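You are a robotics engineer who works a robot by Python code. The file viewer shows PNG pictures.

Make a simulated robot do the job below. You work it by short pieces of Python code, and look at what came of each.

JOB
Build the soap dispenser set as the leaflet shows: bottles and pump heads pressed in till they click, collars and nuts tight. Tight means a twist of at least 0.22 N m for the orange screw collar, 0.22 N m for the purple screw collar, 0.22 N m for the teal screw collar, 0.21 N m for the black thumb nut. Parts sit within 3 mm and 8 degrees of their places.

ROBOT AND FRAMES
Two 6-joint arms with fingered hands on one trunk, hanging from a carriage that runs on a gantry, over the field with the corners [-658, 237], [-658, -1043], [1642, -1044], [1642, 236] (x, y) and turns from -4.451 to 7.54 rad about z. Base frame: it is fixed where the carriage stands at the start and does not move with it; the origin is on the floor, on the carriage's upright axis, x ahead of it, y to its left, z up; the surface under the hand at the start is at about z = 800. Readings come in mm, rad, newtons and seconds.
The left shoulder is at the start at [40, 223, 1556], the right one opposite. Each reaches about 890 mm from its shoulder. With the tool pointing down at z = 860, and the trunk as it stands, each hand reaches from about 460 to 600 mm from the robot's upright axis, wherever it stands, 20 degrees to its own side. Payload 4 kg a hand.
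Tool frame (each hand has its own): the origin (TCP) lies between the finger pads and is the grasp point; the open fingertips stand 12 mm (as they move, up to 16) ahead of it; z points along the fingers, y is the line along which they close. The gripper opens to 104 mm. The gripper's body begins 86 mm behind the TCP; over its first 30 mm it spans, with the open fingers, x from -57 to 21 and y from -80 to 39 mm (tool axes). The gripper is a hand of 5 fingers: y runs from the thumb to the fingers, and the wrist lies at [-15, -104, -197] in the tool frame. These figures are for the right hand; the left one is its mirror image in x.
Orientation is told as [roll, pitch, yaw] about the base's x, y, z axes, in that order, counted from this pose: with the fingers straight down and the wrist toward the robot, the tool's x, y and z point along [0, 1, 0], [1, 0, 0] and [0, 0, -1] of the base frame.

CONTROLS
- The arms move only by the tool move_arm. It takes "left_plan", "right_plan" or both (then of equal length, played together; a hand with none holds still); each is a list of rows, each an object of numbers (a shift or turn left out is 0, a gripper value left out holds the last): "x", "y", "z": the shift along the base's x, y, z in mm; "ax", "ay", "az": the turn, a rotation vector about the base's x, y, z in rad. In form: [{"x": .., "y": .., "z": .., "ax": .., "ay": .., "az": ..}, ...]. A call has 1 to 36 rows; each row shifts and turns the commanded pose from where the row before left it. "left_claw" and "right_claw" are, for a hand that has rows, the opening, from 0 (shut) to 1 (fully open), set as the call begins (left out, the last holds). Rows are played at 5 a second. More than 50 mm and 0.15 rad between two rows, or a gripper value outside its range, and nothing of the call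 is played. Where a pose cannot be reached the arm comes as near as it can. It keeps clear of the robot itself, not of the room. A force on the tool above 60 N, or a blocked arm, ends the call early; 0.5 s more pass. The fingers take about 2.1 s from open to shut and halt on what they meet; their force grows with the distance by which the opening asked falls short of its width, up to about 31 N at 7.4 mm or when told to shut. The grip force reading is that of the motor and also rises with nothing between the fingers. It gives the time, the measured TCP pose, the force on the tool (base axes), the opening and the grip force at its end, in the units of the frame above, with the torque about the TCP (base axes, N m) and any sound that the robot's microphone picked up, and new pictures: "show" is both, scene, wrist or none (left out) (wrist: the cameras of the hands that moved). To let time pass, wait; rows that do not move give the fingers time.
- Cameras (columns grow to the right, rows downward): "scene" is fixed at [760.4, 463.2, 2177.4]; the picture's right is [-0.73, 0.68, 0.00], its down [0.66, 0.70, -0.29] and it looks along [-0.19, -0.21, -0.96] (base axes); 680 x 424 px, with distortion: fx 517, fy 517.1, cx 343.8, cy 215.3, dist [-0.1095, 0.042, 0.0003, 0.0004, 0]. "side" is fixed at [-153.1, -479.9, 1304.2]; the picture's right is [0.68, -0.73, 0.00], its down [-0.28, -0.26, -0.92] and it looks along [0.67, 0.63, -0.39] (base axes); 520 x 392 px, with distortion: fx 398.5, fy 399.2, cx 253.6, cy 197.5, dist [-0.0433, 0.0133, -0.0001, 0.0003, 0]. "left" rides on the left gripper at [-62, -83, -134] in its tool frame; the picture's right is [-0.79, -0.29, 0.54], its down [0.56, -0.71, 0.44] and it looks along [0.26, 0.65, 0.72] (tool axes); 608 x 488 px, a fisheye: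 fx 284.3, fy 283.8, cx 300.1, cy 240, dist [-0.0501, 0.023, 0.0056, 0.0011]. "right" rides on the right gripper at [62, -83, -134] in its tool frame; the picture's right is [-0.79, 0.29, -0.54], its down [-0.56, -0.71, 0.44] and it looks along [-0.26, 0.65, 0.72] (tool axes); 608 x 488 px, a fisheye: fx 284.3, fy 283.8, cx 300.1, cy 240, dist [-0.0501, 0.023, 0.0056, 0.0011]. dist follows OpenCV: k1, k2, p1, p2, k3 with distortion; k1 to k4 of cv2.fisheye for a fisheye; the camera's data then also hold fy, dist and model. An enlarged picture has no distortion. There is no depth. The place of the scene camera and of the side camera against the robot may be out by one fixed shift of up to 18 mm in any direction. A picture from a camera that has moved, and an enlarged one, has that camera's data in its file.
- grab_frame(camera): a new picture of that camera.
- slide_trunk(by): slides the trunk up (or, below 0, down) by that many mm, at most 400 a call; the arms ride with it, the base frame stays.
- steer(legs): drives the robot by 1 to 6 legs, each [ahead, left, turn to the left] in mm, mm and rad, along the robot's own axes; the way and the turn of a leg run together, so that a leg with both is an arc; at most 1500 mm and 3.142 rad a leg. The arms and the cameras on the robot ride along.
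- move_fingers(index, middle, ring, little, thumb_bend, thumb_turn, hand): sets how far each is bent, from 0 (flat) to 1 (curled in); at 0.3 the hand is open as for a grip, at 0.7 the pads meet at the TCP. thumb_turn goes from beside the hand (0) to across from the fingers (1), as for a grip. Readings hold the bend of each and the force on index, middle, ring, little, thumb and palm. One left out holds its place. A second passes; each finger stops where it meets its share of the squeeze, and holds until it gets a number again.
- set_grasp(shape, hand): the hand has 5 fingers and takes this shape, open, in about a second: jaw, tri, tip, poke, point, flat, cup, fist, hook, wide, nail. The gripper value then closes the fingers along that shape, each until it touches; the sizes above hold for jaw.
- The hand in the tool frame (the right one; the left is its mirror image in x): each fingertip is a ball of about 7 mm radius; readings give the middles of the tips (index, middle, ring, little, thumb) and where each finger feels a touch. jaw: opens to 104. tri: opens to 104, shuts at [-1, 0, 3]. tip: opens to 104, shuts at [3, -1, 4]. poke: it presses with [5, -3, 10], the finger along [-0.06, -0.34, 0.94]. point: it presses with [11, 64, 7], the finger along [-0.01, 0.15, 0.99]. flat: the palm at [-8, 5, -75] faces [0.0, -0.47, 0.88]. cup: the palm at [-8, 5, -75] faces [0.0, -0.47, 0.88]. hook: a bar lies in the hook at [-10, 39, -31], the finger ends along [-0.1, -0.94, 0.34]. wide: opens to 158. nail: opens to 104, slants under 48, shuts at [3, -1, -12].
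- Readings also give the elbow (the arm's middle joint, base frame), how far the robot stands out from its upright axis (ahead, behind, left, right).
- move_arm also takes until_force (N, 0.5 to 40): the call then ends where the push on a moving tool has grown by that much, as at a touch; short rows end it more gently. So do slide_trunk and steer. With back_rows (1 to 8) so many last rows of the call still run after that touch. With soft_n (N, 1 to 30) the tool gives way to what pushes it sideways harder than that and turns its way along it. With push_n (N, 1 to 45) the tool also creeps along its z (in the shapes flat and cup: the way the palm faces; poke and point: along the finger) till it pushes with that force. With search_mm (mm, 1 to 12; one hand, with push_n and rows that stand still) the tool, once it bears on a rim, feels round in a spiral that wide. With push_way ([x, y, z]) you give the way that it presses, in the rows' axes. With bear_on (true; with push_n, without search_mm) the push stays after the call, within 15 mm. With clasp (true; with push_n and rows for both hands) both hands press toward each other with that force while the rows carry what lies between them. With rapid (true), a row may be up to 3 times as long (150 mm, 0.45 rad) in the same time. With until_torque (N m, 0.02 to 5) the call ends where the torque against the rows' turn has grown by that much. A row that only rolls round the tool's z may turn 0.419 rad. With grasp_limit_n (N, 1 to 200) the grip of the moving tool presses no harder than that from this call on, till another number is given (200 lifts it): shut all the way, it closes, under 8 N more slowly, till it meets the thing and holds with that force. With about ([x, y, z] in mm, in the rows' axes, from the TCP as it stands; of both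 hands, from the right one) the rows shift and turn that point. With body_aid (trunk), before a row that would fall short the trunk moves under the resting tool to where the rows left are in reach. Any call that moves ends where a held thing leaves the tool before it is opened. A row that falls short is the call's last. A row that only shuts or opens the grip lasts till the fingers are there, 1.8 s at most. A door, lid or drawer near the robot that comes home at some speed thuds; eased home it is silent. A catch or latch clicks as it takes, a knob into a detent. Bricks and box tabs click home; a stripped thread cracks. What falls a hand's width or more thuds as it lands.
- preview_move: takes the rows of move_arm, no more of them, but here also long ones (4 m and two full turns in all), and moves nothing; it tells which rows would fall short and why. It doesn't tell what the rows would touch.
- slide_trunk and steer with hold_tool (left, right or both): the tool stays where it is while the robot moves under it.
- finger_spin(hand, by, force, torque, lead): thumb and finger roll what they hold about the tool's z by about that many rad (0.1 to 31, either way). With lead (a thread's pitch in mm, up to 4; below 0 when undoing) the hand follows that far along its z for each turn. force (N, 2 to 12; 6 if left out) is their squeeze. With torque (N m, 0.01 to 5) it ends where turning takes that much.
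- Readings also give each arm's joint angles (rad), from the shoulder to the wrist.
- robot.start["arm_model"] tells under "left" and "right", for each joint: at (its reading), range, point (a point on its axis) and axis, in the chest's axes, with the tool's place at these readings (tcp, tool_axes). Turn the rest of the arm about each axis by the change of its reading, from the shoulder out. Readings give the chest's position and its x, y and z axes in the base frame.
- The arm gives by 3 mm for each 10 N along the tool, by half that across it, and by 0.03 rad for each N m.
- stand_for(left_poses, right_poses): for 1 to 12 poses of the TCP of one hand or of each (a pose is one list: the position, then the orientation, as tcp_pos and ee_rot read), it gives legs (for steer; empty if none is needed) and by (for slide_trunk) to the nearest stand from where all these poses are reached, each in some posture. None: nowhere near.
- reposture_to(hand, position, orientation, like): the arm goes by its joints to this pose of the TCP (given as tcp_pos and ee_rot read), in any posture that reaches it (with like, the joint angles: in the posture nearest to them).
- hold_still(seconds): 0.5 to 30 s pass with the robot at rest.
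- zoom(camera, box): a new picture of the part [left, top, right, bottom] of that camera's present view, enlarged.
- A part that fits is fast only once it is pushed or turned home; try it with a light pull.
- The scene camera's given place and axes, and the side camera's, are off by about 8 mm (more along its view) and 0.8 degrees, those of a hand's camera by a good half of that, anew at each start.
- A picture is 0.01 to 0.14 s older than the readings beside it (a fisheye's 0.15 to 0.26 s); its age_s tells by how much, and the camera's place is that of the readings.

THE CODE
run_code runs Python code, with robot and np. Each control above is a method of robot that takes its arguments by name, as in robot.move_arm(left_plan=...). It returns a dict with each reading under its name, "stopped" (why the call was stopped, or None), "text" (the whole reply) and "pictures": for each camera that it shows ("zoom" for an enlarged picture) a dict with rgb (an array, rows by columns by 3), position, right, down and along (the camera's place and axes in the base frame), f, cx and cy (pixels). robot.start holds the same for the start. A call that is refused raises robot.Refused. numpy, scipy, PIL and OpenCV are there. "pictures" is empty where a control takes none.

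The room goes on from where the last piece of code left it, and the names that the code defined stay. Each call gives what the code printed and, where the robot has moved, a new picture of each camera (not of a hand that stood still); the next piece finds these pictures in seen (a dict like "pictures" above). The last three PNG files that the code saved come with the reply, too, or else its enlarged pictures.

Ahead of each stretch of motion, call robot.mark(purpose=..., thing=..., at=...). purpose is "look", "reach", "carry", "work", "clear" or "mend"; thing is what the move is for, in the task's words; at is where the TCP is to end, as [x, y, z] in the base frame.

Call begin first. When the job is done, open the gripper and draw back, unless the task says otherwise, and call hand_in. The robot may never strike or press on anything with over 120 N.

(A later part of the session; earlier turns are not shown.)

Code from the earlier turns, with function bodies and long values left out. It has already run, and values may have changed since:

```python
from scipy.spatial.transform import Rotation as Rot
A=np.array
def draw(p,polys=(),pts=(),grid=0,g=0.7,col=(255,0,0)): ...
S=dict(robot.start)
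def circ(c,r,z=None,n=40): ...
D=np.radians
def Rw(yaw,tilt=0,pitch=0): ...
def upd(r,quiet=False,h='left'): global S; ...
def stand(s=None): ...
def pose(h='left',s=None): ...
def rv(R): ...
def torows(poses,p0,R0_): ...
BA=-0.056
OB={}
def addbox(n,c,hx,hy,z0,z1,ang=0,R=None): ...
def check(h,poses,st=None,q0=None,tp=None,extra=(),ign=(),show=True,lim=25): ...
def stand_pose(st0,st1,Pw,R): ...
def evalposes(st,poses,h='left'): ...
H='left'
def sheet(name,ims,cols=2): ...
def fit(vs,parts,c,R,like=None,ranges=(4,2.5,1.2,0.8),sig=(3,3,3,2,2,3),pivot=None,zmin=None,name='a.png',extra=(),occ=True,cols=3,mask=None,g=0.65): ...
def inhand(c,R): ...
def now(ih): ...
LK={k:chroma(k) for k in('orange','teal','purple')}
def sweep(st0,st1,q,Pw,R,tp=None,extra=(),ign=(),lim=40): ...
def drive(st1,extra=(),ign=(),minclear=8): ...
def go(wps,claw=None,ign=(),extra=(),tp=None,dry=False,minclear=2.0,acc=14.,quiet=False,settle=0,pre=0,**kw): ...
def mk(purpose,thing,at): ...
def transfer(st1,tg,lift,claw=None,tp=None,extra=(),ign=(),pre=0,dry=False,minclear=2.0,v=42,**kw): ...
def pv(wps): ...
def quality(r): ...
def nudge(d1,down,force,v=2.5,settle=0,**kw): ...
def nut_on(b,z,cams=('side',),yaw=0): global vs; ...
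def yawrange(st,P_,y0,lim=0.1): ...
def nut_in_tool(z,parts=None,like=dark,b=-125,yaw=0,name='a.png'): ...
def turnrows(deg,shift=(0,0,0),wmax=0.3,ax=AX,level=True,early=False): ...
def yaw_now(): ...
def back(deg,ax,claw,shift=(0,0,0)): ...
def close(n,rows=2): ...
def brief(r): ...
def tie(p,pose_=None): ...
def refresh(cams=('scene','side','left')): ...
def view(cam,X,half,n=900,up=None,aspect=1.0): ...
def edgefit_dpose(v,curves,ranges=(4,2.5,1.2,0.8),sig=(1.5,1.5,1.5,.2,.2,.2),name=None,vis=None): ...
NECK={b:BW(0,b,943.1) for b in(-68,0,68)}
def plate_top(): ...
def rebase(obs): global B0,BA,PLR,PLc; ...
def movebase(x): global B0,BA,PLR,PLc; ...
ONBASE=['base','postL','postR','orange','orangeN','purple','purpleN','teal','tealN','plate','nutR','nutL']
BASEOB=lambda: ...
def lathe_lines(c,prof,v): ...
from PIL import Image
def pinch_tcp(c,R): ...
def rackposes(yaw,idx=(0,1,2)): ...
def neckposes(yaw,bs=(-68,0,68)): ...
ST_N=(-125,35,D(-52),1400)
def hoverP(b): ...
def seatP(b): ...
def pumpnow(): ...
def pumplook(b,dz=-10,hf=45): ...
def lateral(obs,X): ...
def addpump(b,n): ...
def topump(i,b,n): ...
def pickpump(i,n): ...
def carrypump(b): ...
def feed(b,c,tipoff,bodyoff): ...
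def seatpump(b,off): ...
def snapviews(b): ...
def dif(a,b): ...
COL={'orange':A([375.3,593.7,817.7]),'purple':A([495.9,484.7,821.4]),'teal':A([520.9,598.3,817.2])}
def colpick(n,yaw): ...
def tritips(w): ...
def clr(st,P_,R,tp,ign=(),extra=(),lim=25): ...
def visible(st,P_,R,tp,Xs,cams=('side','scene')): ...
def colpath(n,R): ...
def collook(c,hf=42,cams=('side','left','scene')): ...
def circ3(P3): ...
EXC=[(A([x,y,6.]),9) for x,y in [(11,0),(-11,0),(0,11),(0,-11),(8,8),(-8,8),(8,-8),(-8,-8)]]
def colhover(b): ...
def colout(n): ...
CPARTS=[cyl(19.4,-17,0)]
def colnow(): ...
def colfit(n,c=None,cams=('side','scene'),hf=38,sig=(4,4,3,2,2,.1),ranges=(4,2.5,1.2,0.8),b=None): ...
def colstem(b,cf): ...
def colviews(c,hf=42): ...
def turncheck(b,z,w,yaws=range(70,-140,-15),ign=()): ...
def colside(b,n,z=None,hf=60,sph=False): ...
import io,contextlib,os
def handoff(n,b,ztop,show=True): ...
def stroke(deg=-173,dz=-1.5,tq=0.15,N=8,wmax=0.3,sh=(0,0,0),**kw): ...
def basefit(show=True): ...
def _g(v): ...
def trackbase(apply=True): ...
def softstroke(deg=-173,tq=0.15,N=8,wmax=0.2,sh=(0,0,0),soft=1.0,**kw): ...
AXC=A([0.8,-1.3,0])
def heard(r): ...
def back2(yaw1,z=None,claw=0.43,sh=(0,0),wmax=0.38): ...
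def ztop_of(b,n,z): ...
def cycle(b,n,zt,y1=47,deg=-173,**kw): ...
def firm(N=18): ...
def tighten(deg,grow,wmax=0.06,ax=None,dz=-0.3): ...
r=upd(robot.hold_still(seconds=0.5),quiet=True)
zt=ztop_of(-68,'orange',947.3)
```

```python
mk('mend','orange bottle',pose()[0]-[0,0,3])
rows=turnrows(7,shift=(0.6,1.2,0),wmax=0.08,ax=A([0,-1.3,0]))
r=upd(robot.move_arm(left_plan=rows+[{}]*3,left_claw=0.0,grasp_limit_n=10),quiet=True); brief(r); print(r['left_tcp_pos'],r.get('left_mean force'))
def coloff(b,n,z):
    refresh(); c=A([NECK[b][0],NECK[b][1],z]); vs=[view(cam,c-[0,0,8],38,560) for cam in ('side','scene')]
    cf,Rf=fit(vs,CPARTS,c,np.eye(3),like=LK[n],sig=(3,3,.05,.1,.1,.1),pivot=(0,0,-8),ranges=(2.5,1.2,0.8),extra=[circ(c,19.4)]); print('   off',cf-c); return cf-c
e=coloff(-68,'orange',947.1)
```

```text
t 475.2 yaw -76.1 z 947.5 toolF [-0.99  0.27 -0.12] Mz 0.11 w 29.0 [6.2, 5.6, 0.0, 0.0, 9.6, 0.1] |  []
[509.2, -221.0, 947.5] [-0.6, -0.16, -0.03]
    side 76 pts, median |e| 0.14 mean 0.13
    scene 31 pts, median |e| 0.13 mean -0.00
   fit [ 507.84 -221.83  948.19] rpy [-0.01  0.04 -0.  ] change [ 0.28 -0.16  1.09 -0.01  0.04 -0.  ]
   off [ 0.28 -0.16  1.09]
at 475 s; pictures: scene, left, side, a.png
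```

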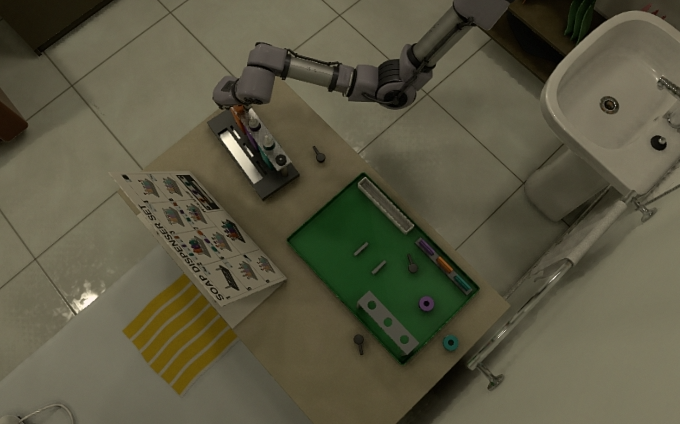

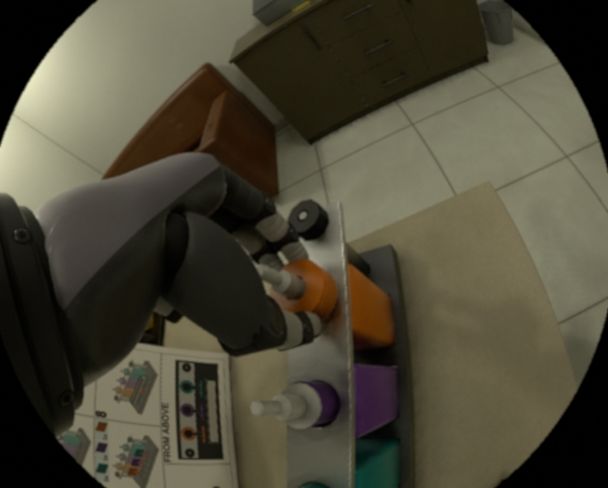

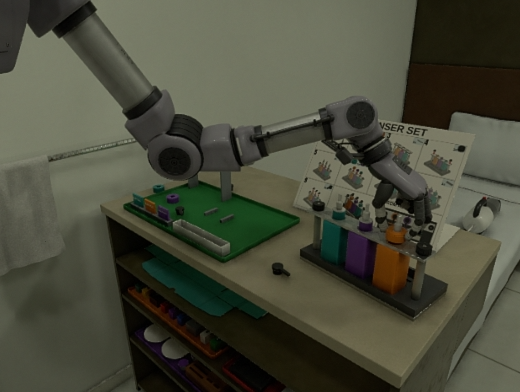

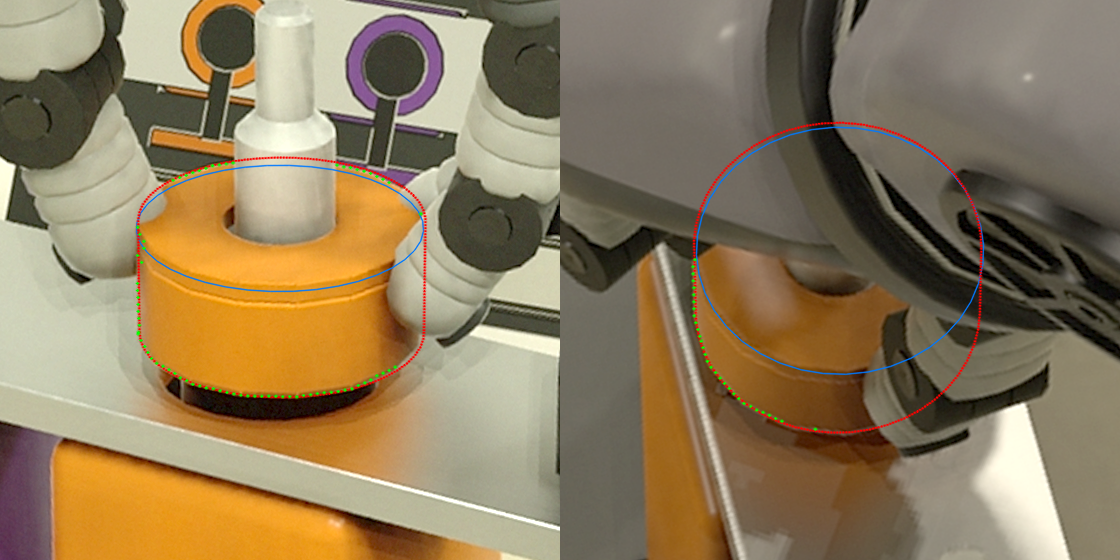

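```python
r=upd(robot.move_arm(left_plan=[dict(z=-0.6,az=0.03,x=-0.1),dict(z=-0.8,az=0.03,x=-0.1)]+[dict(z=-1.0)]*7,until_force=7),quiet=True); brief(r); print(r['left_tcp_pos'],r['left_force'])
e=coloff(-68,'orange',947.1)
```

```text
t 476.9 yaw -72.7 z 947.6 toolF [-0.43 -0.57 -1.2 ] Mz -0.05 w 29.8 [6.2, 3.3, 0.0, 0.0, 10.1, 0.0] | stopped in row 6 (left hand): the force on the tool changed by as much ['heard: snap']
[509.1, -220.3, 947.6] [-0.6, 0.4, 1.2]
    side 74 pts, median |e| 0.14 mean 0.07
    scene 33 pts, median |e| 0.13 mean 0.01
   fit [ 507.35 -222.01  948.12] rpy [-0.01  0.01  0.  ] change [-0.2  -0.34  1.02 -0.01  0.01  0.  ]
   off [-0.2  -0.34  1.02]
at 477 s; pictures: scene, left, side, a.png
```

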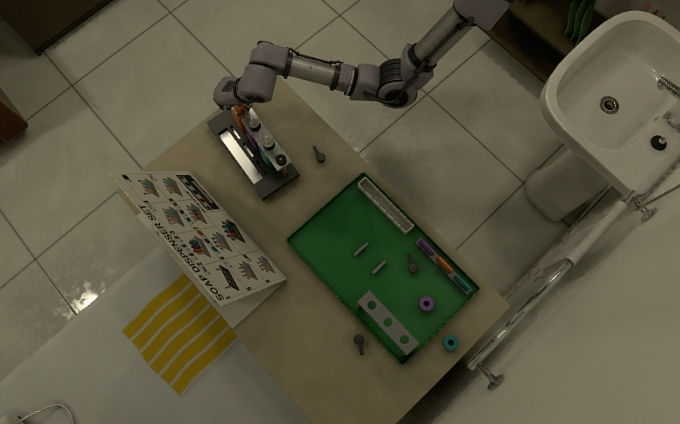

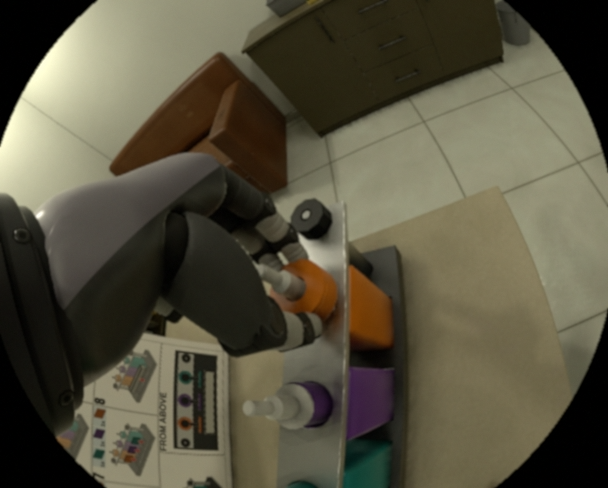

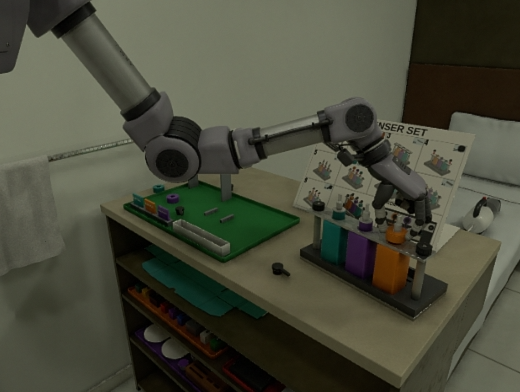

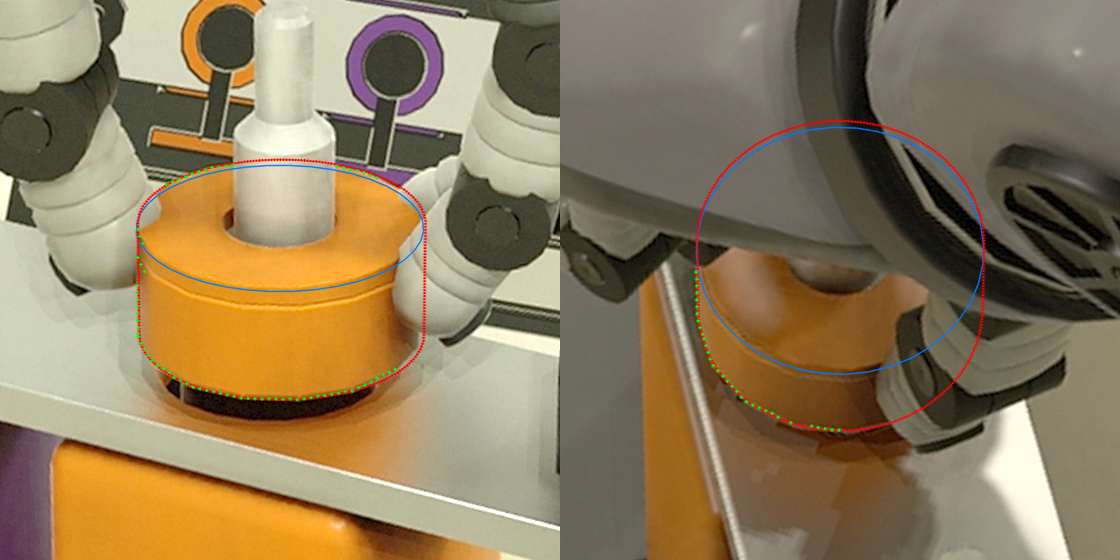

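```python
trackbase()
def leave(thing,nxt,HCn,Rn,st,claw,ign,at):
    p0,R_=pose(); mk('clear',thing,[p0[0],p0[1],1004])
    Rl=Rw(yaw_now()); pe,Re=stand_pose(st,stand(),HCn,Rn)
    wps=[(A([p0[0],p0[1],1006.]),Rl,24,14),(pe,Re,42)]
    tp=tritips(claw*104); ps=go(wps,tp=tp,ign=ign,dry=True); q,bad=check(H,ps,show=False)
    print('   arm first to',pe); mc=sweep(stand(),st,q,pe,Re,tp=tp); assert mc>8 and not bad
    r=go(wps,claw=claw,tp=tp,pre=2,ign=ign); assert not r['stopped']; print(heard(r))
    mk('reach',nxt,at); r=drive(st); print(pose()[0]-HCn,yaw_now(),heard(r))
addbox('colOn',NECK[-68],18,18,931,948.2,BA); ONBASE.append('colOn')
RC=Rw(35); wps,G=colpath('purple',RC); ST_C2=(-95,35,D(-13),1400)
HCn=A([485,455,1003.]); print(clr(ST_C2,G,RC,tritips(55),ign=('table','gtray','colP'),lim=50),evalposes(ST_C2,[(HCn,RC)]))
leave('orange screw collar','purple screw collar',HCn,RC,ST_C2,0.50,('colOn','pumpO','orangeN'),G)
```

```text
base corners off [('side', 'bc1'), ('scene', 'bc2'), ('side', 'bc3'), ('scene', 'bc3'), ('side', 'bc4')] [[0.0, -0.0], [0.0, 0.1], [0.1, 0.1], [0.1, 0.1], [0.1, 0.0]]
(0.6, {'rim4': (36, 'hand16'), 'headB': (47, 'hand28')}) [0.54]
left 14 rows; unreachable [] margins [1.19 0.68 0.73 2.35 0.62 2.04] min|q6| 1.28 max dq 0.14 near: {'postR': (16.1, 'hand11', 0), 'purpleN': (18.5, 'hand27', 0), 'plate': (22.6, 'hand15', 0), 'nutR': (12.9, 'hand11', 0), 'pumpP': (15.7, 'hand27', 4), 'pumpT': (14.9, 'hand27', 7)}
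   arm first to [ 590.21   -7.61 1003.7 ]
sweep [25.63 15.96  0.69] near: {}
left 14 rows; unreachable [] margins [1.19 0.68 0.73 2.35 0.62 2.04] min|q6| 1.28 max dq 0.14 near: {'postR': (16.1, 'hand11', 0), 'purpleN': (18.5, 'hand27', 0), 'plate': (22.6, 'hand15', 0), 'nutR': (12.9, 'hand11', 0), 'pumpP': (15.7, 'hand27', 4), 'pumpT': (14.9, 'hand27', 7)}
t 481.5 stop: None | tcp [589.5, -6.8, 1001.2] rot [-0.2  0.3 -4.2] F [-0.7, 0.4, 1.0] M [-0.02, 0.01, 0.0] w 51.5 gf 0.1 [0.0, 0.1, 0.0, 0.1, 0.0, 0.0]
   >> left joints allow a turn about the tool's z of: [2.618, -1.396]
   off target [-0.71  0.81 -2.5 ] [-0.15  0.36  0.17]
[]
sweep [25.58 16.04  0.69] near: {}
t 483.8 stop: None | tcp [486.9, 452.7, 1002.1] rot [-0.2  0.5 34.7] F [0.3, 0.1, -0.5] M [-0.02, -0.04, -0.01] w 51.5 gf 0.1 [0.0, 0.1, 0.0, 0.0, 0.1, 0.0]
   stand [ -96.4   34.7  -13.3 1402.1]
[ 1.9 -2.3 -0.9] 34.66394660541481 []
at 484 s; pictures: scene, right, left, side, 1175_zoom.png, 1176_zoom.png, 1177_zoom.png
```

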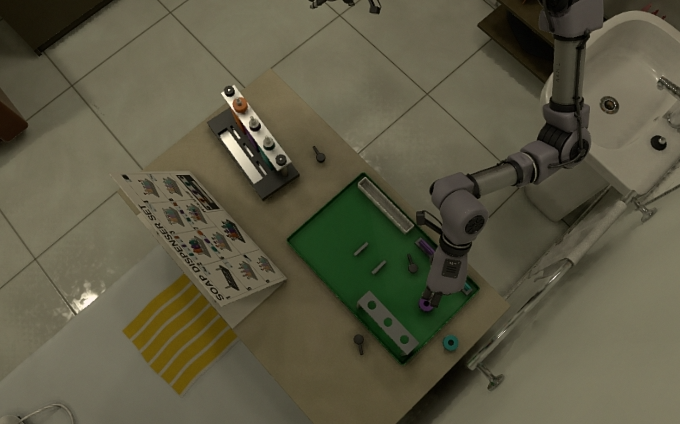

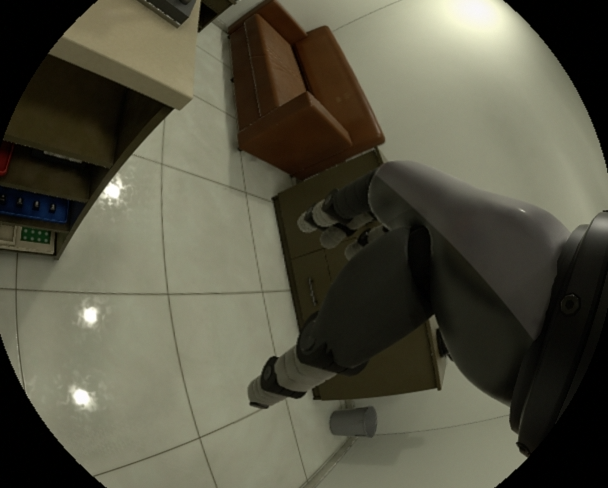

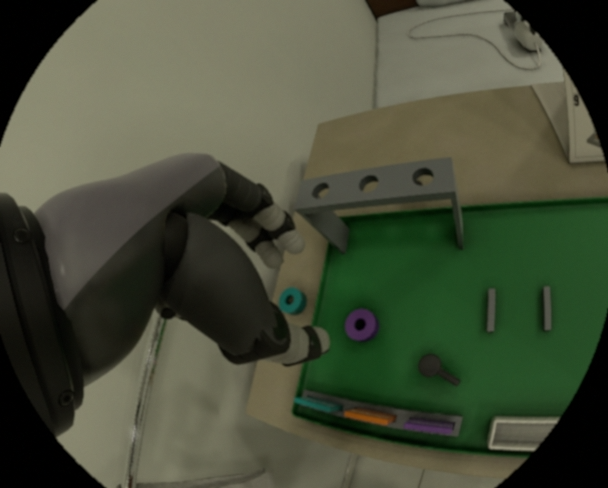

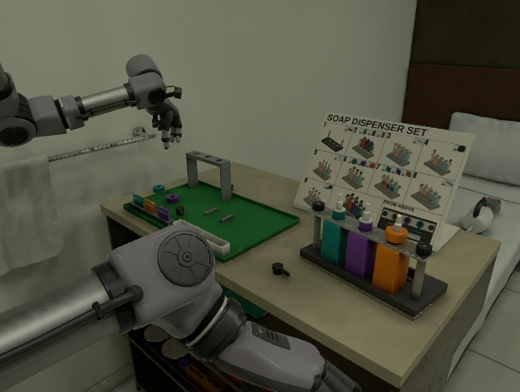

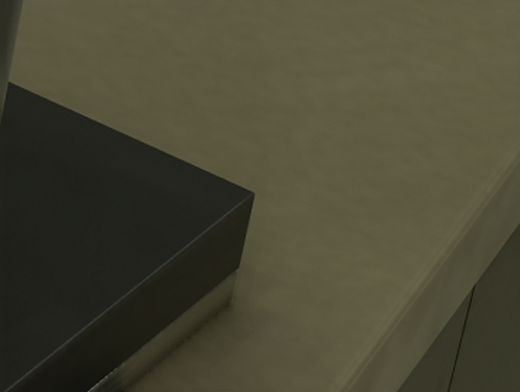

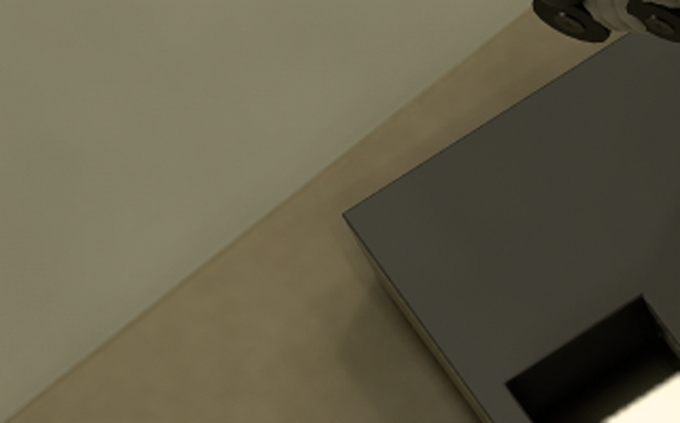

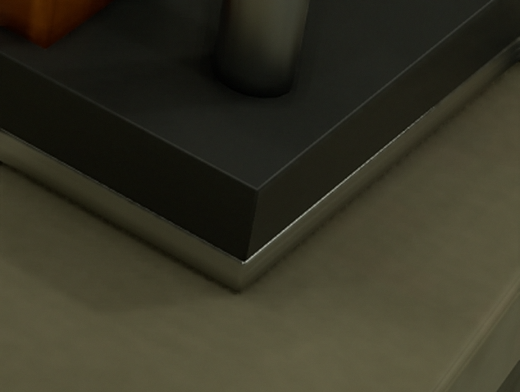

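```python
TC=A([0.8,-1.0,3.5])
wps,G=colpath('purple',RC)
r=go(wps,tp=tritips(52),ign=('table','gtray','colP'),minclear=5,settle=1)
vs=collook(COL['purple'],45)
```

```text
left 10 rows; unreachable [] margins [1.19 0.86 0.79 2.7  0.66 2.05] min|q6| 0.80 max dq 0.12 near: {}
t 486.3 stop: None | tcp [497.5, 484.2, 818.4] rot [ 0.  -0.1 35.1] F [0.4, 0.4, 0.7] M [0.02, -0.04, 0.0] w 51.5 gf 0.0 [0.1, 0.1, 0.0, 0.1, 0.0, 0.0]
   >> left joints allow a turn about the tool's z of: [1.222, -1.047]
   off target [ 0.32 -0.42 -0.5 ] [ 0.03 -0.05  0.07]
at 486 s; pictures: scene, left, side, a.png
```

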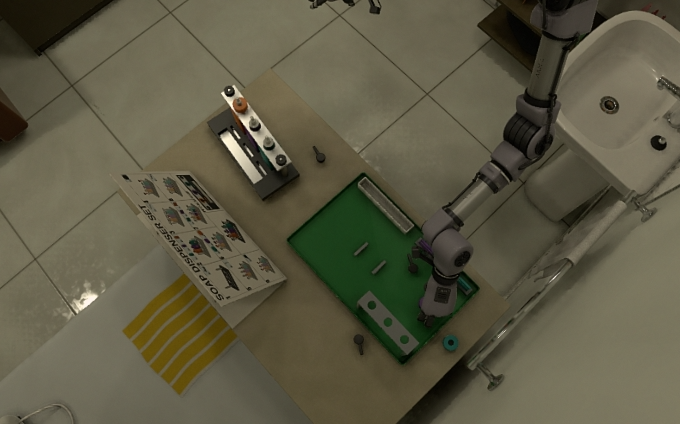

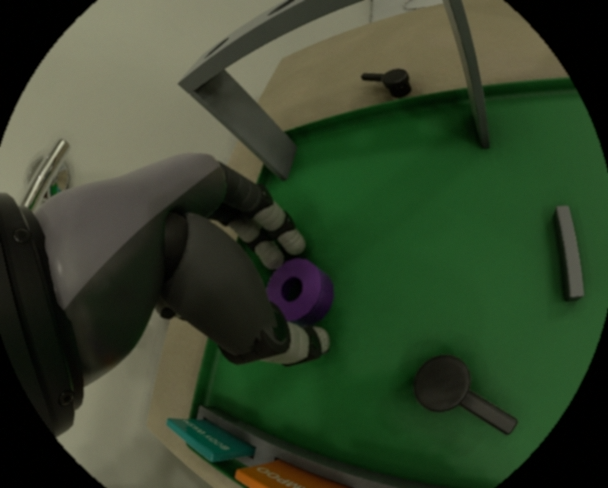

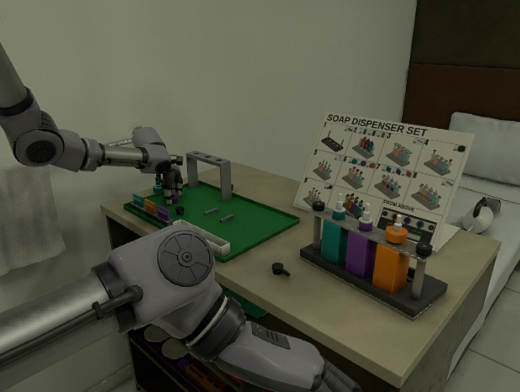

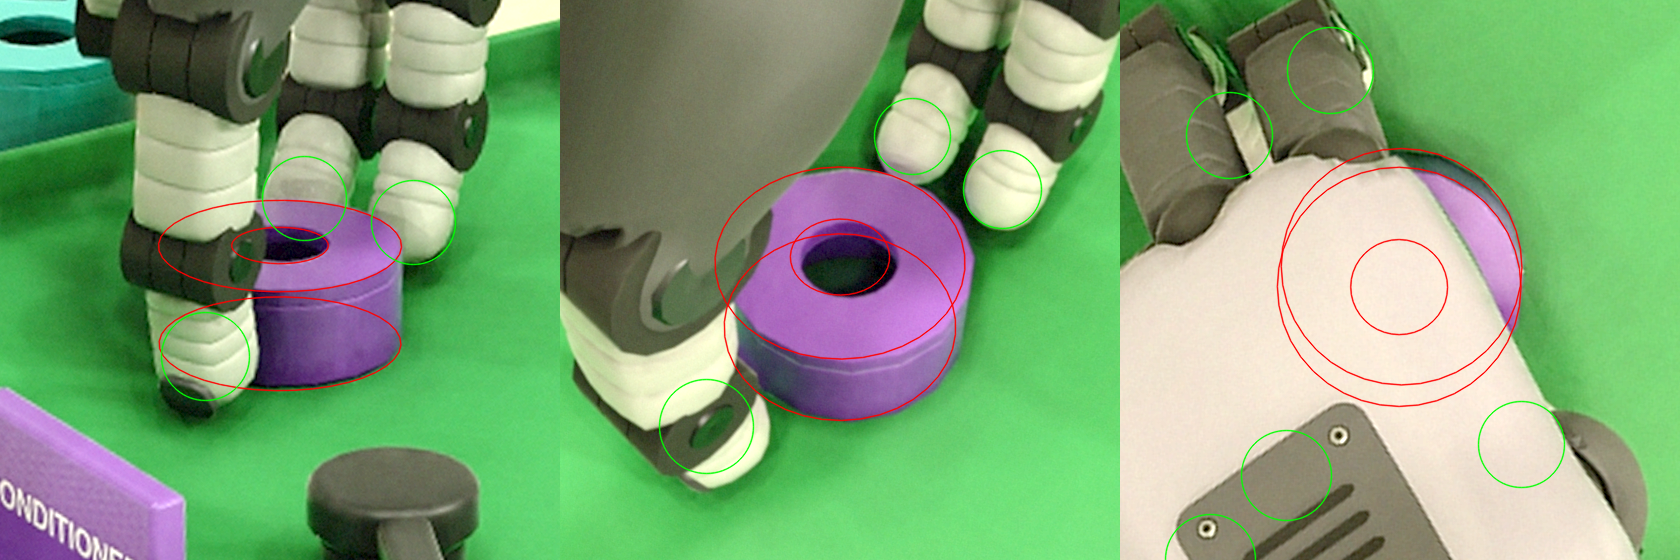

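```python
r=close(8,rows=1); brief(r); print(S['left_fingertips'])
assert 28<r['left_gripper_width']<37
OB.pop('colP',None); RS=Rw(45)
mk('carry','purple screw collar',NECK[0]+[0,0,8])
r=transfer(ST_N,(colhover(0),RS),colout('purple'),extra=EXC,ign=('table','gtray'))
print(pose()[0]-colhover(0),yaw_now(),S['left_fingertips'],S['left_finger forces'])
cf,Rf=colfit('purple',cams=('side','scene','left'),b=0)
```

```text
t 487.8 yaw 35.1 z 818.6 toolF [ 0.92 -0.09 -1.1 ] Mz 0.0 w 31.3 [2.9, 1.8, 0.0, 0.0, 4.8, 0.0] |  []
[[-6.7, 22.6, 4.0], [10.5, 21.7, 4.3], [25.0, -6.9, -56.8], [42.1, -9.6, -63.3], [0.3, -23.6, 2.7]]
   arm first to [ 522.45  288.82 1008.6 ] [ 0.  0. 84.]
left 12 rows; unreachable [] margins [1.26 0.43 1.08 2.22 0.18 1.49] min|q6| 0.84 max dq 0.14 near: {}
sweep [-24.66 -15.55  -0.68] near: {'pumpT': (14.6, 'l:held', 0.88), 'pumpP': (14.6, 'l:held', 0.96)}
left 12 rows; unreachable [] margins [1.26 0.43 1.08 2.22 0.18 1.49] min|q6| 0.84 max dq 0.14 near: {}
t 490.7 stop: None | tcp [522.3, 288.4, 1009.3] rot [-0.1 -0.1 83.7] F [0.0, -0.1, -0.4] M [-0.02, -0.02, -0.05] w 29.9 gf 7.9 [3.9, 2.9, 0.0, 0.0, 6.5, 0.0]
   >> left joints allow a turn about the tool's z of: [3.316, -0.349]
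   off target [-0.15 -0.42  0.7 ] [ 0.11 -0.07 -0.07]
sweep [-24.6  -15.64  -0.68] near: {'pumpT': (15.3, 'l:held', 0.88), 'pumpP': (15.3, 'l:held', 0.96)}
t 493.1 stop: None | tcp [516.9, -149.8, 1009.2] rot [ 0.1 -0.1 45.2] F [0.1, 0.1, -0.6] M [-0.02, 0.04, 0.01] w 30.1 gf 8.2 [3.7, 3.5, 0.0, 0.0, 6.8, 0.1]
   stand [-124.9   35.5  -51.7 1400.2]
[0.2  4.19 2.7 ] 45.206370035821955 [[-7.4, 20.7, 4.4], [10.2, 22.2, 2.6], [26.5, -4.1, -65.8], [42.5, -6.6, -70.9], [0.3, -23.6, 2.7]] [3.7, 3.5, 0.0, 0.0, 6.8, 0.1]
    side 81 pts, median |e| 0.08 mean 0.01
    scene 5 pts, median |e| 0.43 mean 0.43
    left 81 pts, median |e| 0.12 mean 0.08
   fit [ 516.27 -148.86 1012.2 ] rpy [-0.6   0.55 -0.  ] change [ 0.56  1.    0.5  -0.6   0.55  0.  ]
   axis [0.01 0.01 1.  ] in hand [ 1.11  0.22 -3.  ] ('off neck', array([ 0.84,  5.27, 69.1 ]))
at 493 s; pictures: scene, right, left, side, a.png
```

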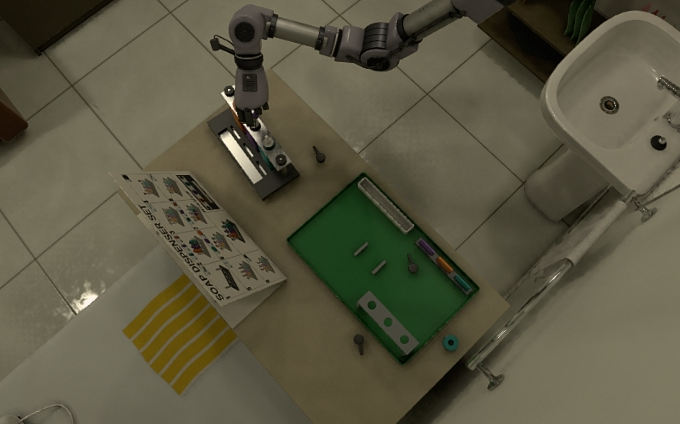

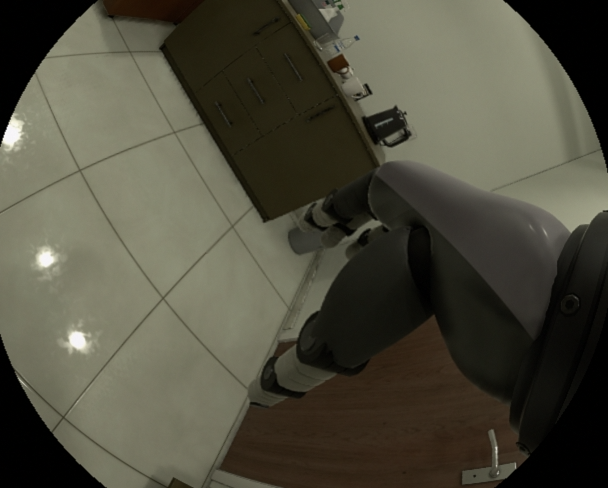

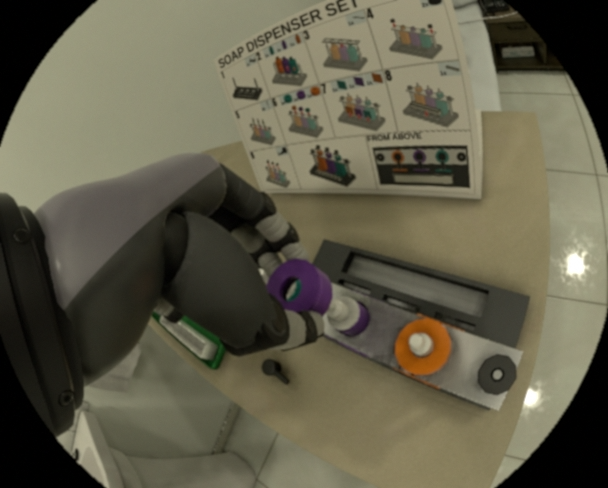

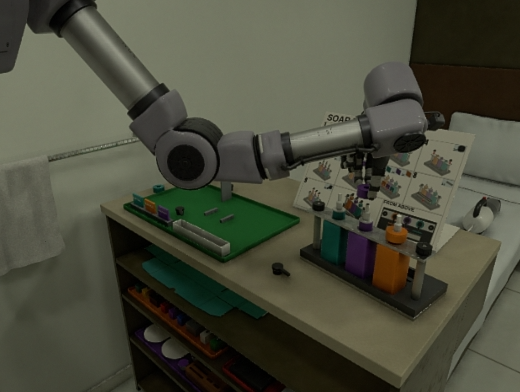

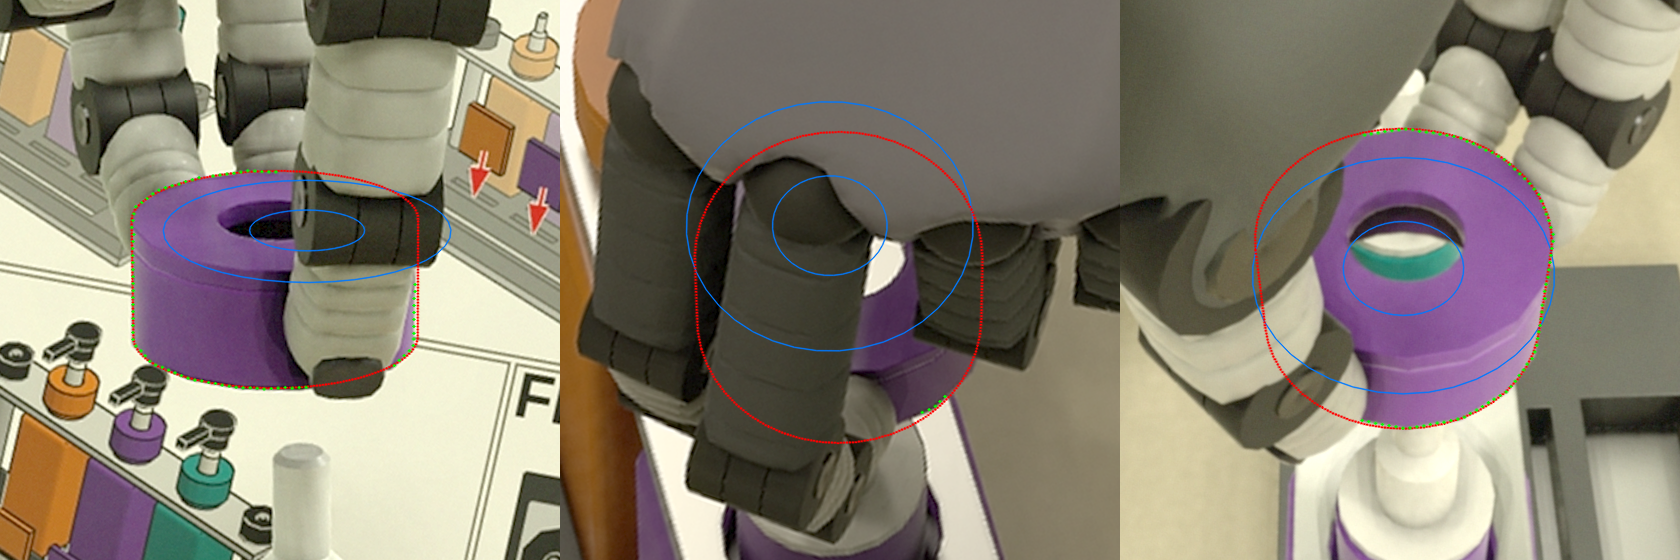

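```python
IHC=inhand(cf,Rf)
colstem(0,cf-[1.0,0.3,0])
cf,Rf=colfit('purple',c=now(IHC)[0],cams=('side','scene','left'),b=0,hf=42)
```

```text
left 6 rows; unreachable [] margins [1.68 0.42 1.13 2.21 0.18 1.41] min|q6| 1.73 max dq 0.02 near: {'purpleN': (11.9, 'hand27', 5)}
t 494.9 stop: None | tcp [516.7, -153.6, 964.3] rot [ 0.1 -0.1 45.2] F [-0.1, -0.3, 0.1] M [0.0, 0.01, -0.01] w 30.1 gf 8.0 [3.8, 3.5, 0.0, 0.1, 6.8, 0.0]
   >> left joints allow a turn about the tool's z of: [3.665, -1.047]
   off target [-0.36  0.87 -0.7 ] [0. 0. 0.]
    side 67 pts, median |e| 0.10 mean 0.08
    scene 3 pts, median |e| 0.68 mean 0.68
    left 74 pts, median |e| 0.09 mean 0.08
   fit [ 515.98 -153.23  967.52] rpy [-0.09  0.71 -0.  ] change [-0.18 -0.58  0.22 -0.09  0.71  0.  ]
   axis [0.01 0.   1.  ] in hand [ 0.77 -0.24 -3.22] ('off neck', array([ 0.55,  0.9 , 24.42]))
at 495 s; pictures: scene, left, side, a.png
```

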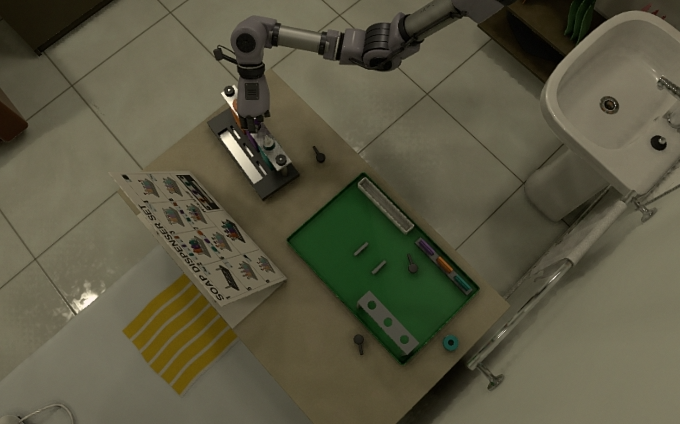

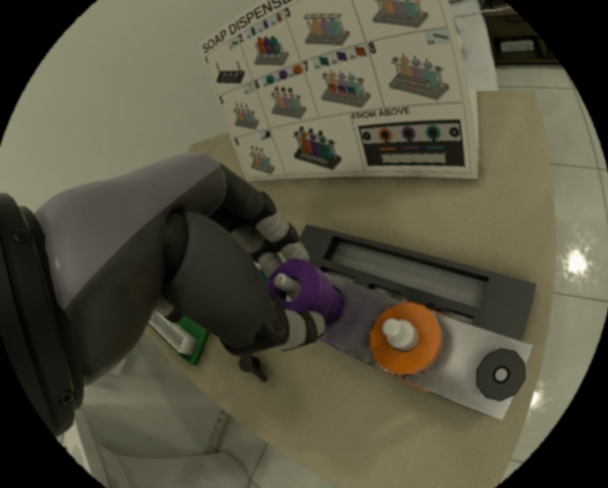

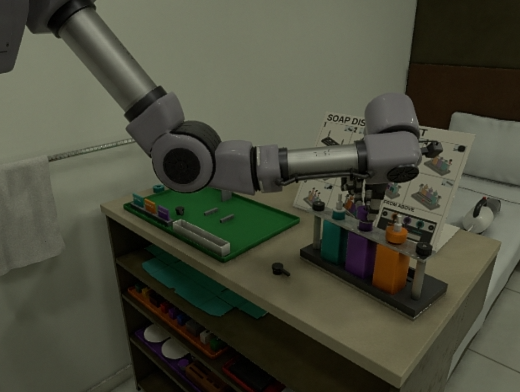

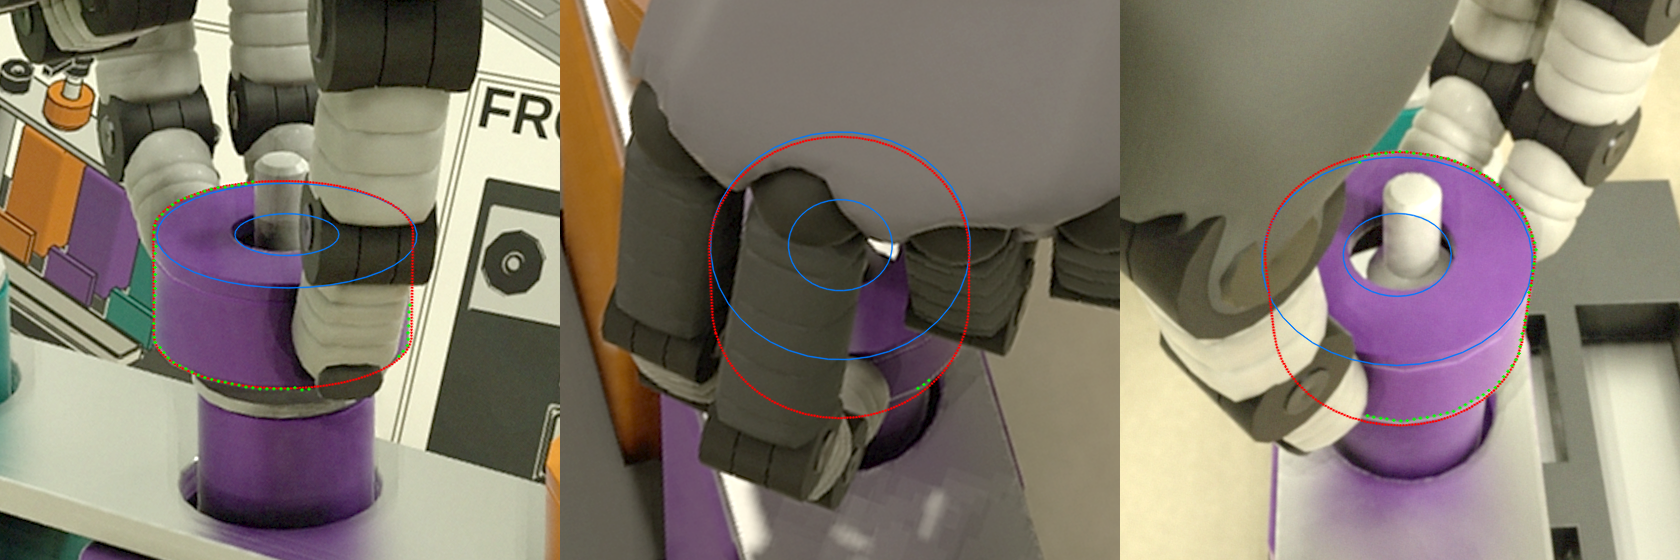

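```python
def colset(b,n,off):
    global cf,Rf
    cv_=colviews(now(IHC)[0]); e=lateral([(cv_['side'],off[0]),(cv_['left'],off[1])],cf); print(e)
    d=A([e[0],e[1]])*0.9; dz=cf[2]-959.0
    rows=[dict(x=float(d[0]*.6),y=float(d[1]*.6),z=-0.8),dict(x=float(d[0]*.4),y=float(d[1]*.4),z=-1.7)]+[dict(z=float(-(dz-2.5)/3))]*3+[dict(z=-0.8)]*6
    r=upd(robot.move_arm(left_plan=rows,until_force=1.8),quiet=True); brief(r); print(r['left_tcp_pos'],r['left_force'])
    cf,Rf=colfit(n,c=now(IHC)[0],cams=('side','scene','left'),b=b,hf=42)
colset(0,'purple',(3.5,10))
```

```text
[1.48 0.15]
t 497.7 yaw 45.2 z 952.4 toolF [ 0.64  0.22 -0.6 ] Mz -0.06 w 29.9 [3.7, 3.6, 0.0, 0.0, 6.6, 0.0] | stopped in row 11 (left hand): the force on the tool changed by as muc []
[518.2, -154.7, 952.4] [-0.3, 0.6, 0.6]
    side 60 pts, median |e| 0.07 mean -0.01
    scene 5 pts, median |e| 0.75 mean 0.75
    left 62 pts, median |e| 0.22 mean 0.11
   fit [ 516.6  -153.73  956.59] rpy [-0.69  0.54 -0.  ] change [-1.04 -0.07  1.19 -0.69  0.54  0.  ]
   axis [0.01 0.01 1.  ] in hand [ 1.82 -0.43 -4.19] ('off neck', array([ 1.17,  0.4 , 13.49]))
at 498 s; pictures: scene, left, side, a.png
```

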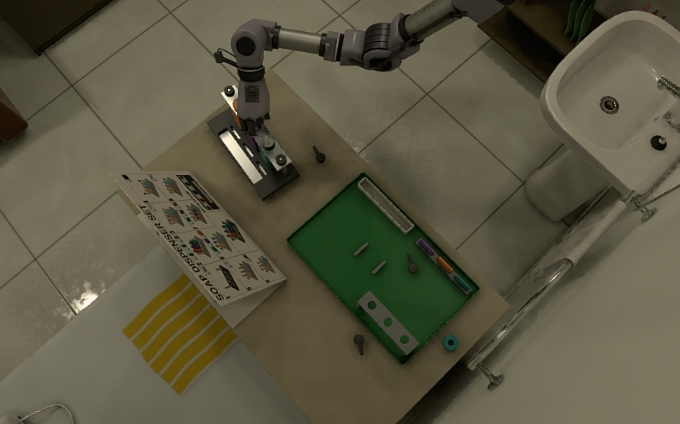

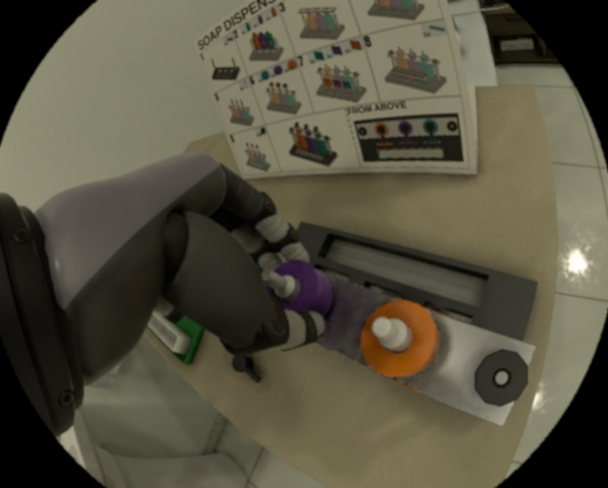

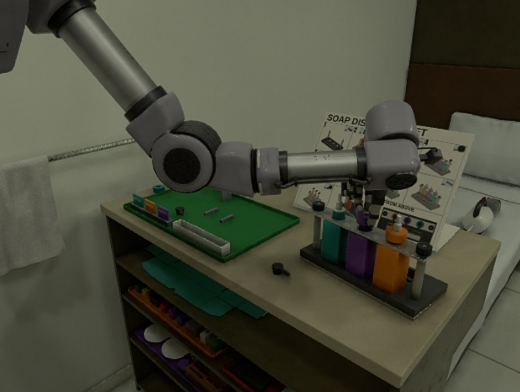

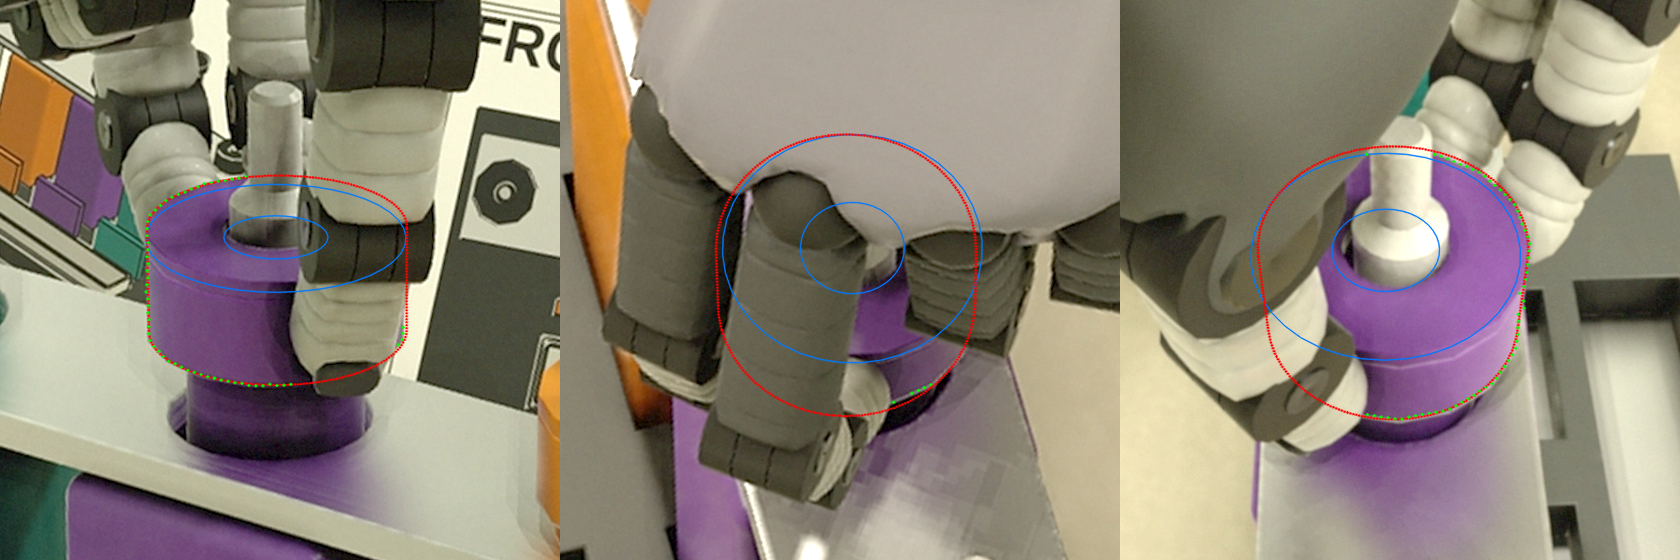

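```python
mk('work','purple screw collar',pose()[0]-[0,0,8])
def turnsoft(deg,tq=0.12,wmax=0.17,soft=1.0,ax=None):
    ax=AXC if ax is None else ax
    rows=[dict(az=x['az']) for x in turnrows(deg,wmax=wmax,ax=ax)]; ab=pose()[1]@ax
    r=upd(robot.move_arm(left_plan=rows,about=[float(ab[0]),float(ab[1]),0.0],soft_n=soft,until_torque=tq),quiet=True); brief(r)
    print('    ',r['left_tcp_pos'],np.round(np.degrees(r['left_ee_rot']),1),r['left_force'],r['left_moment'],A(S['left_fingertips'])[[0,1,4]].tolist()); return r
r=turnsoft(-155,ax=A([0.8,-0.5,0]))
zt=ztop_of(0,'purple',956); trackbase()
ims=[np.array(Image.open('a.png'))[:,:560]]
for cam in ('side','left'):
    v=view(cam,(NECK[0]+NECK[-68])/2+[0,-12,25],45,560); ims.append(draw(v,[]))
sheet('a.png',ims,3)
```

```text
t 501.6 yaw -110.1 z 952.9 toolF [-0.82 -0.23 -0.42] Mz 0.02 w 29.7 [3.7, 3.1, 0.0, 0.0, 7.5, 0.0] |  ['heard: pop']
     [516.4, -154.8, 952.9] [   1.4    0.2 -110.1] [-0.7, 0.5, 0.4] [-0.01, 0.05, 0.02] [[-6.7, 20.5, 4.3], [10.8, 21.2, 4.0], [0.3, -23.6, 2.7]]
   collar top 957.7 off [ 0.31 -3.33]
   base corners off [('side', 'bc1'), ('scene', 'bc2'), ('side', 'bc3'), ('scene', 'bc3'), ('side', 'bc4')] [[1.1, -0.4], [0.6, -1.3], [0.8, -0.6], [-1.3, 0.1], [0.8, -0.5]]
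residuals [ 0.    0.01 -0.13 -0.01 -0.04  0.05 -0.03 -0.21 -0.01 -0.09]
base moved by [ 1.3  -0.44  0.  ] -0.01246785740259547
now [ 516.73 -154.57  919.14] -6.662514970129822 since the start [11.11  1.    0.  ] -3.4150655703493875
at 502 s; pictures: scene, left, side, a.png
```

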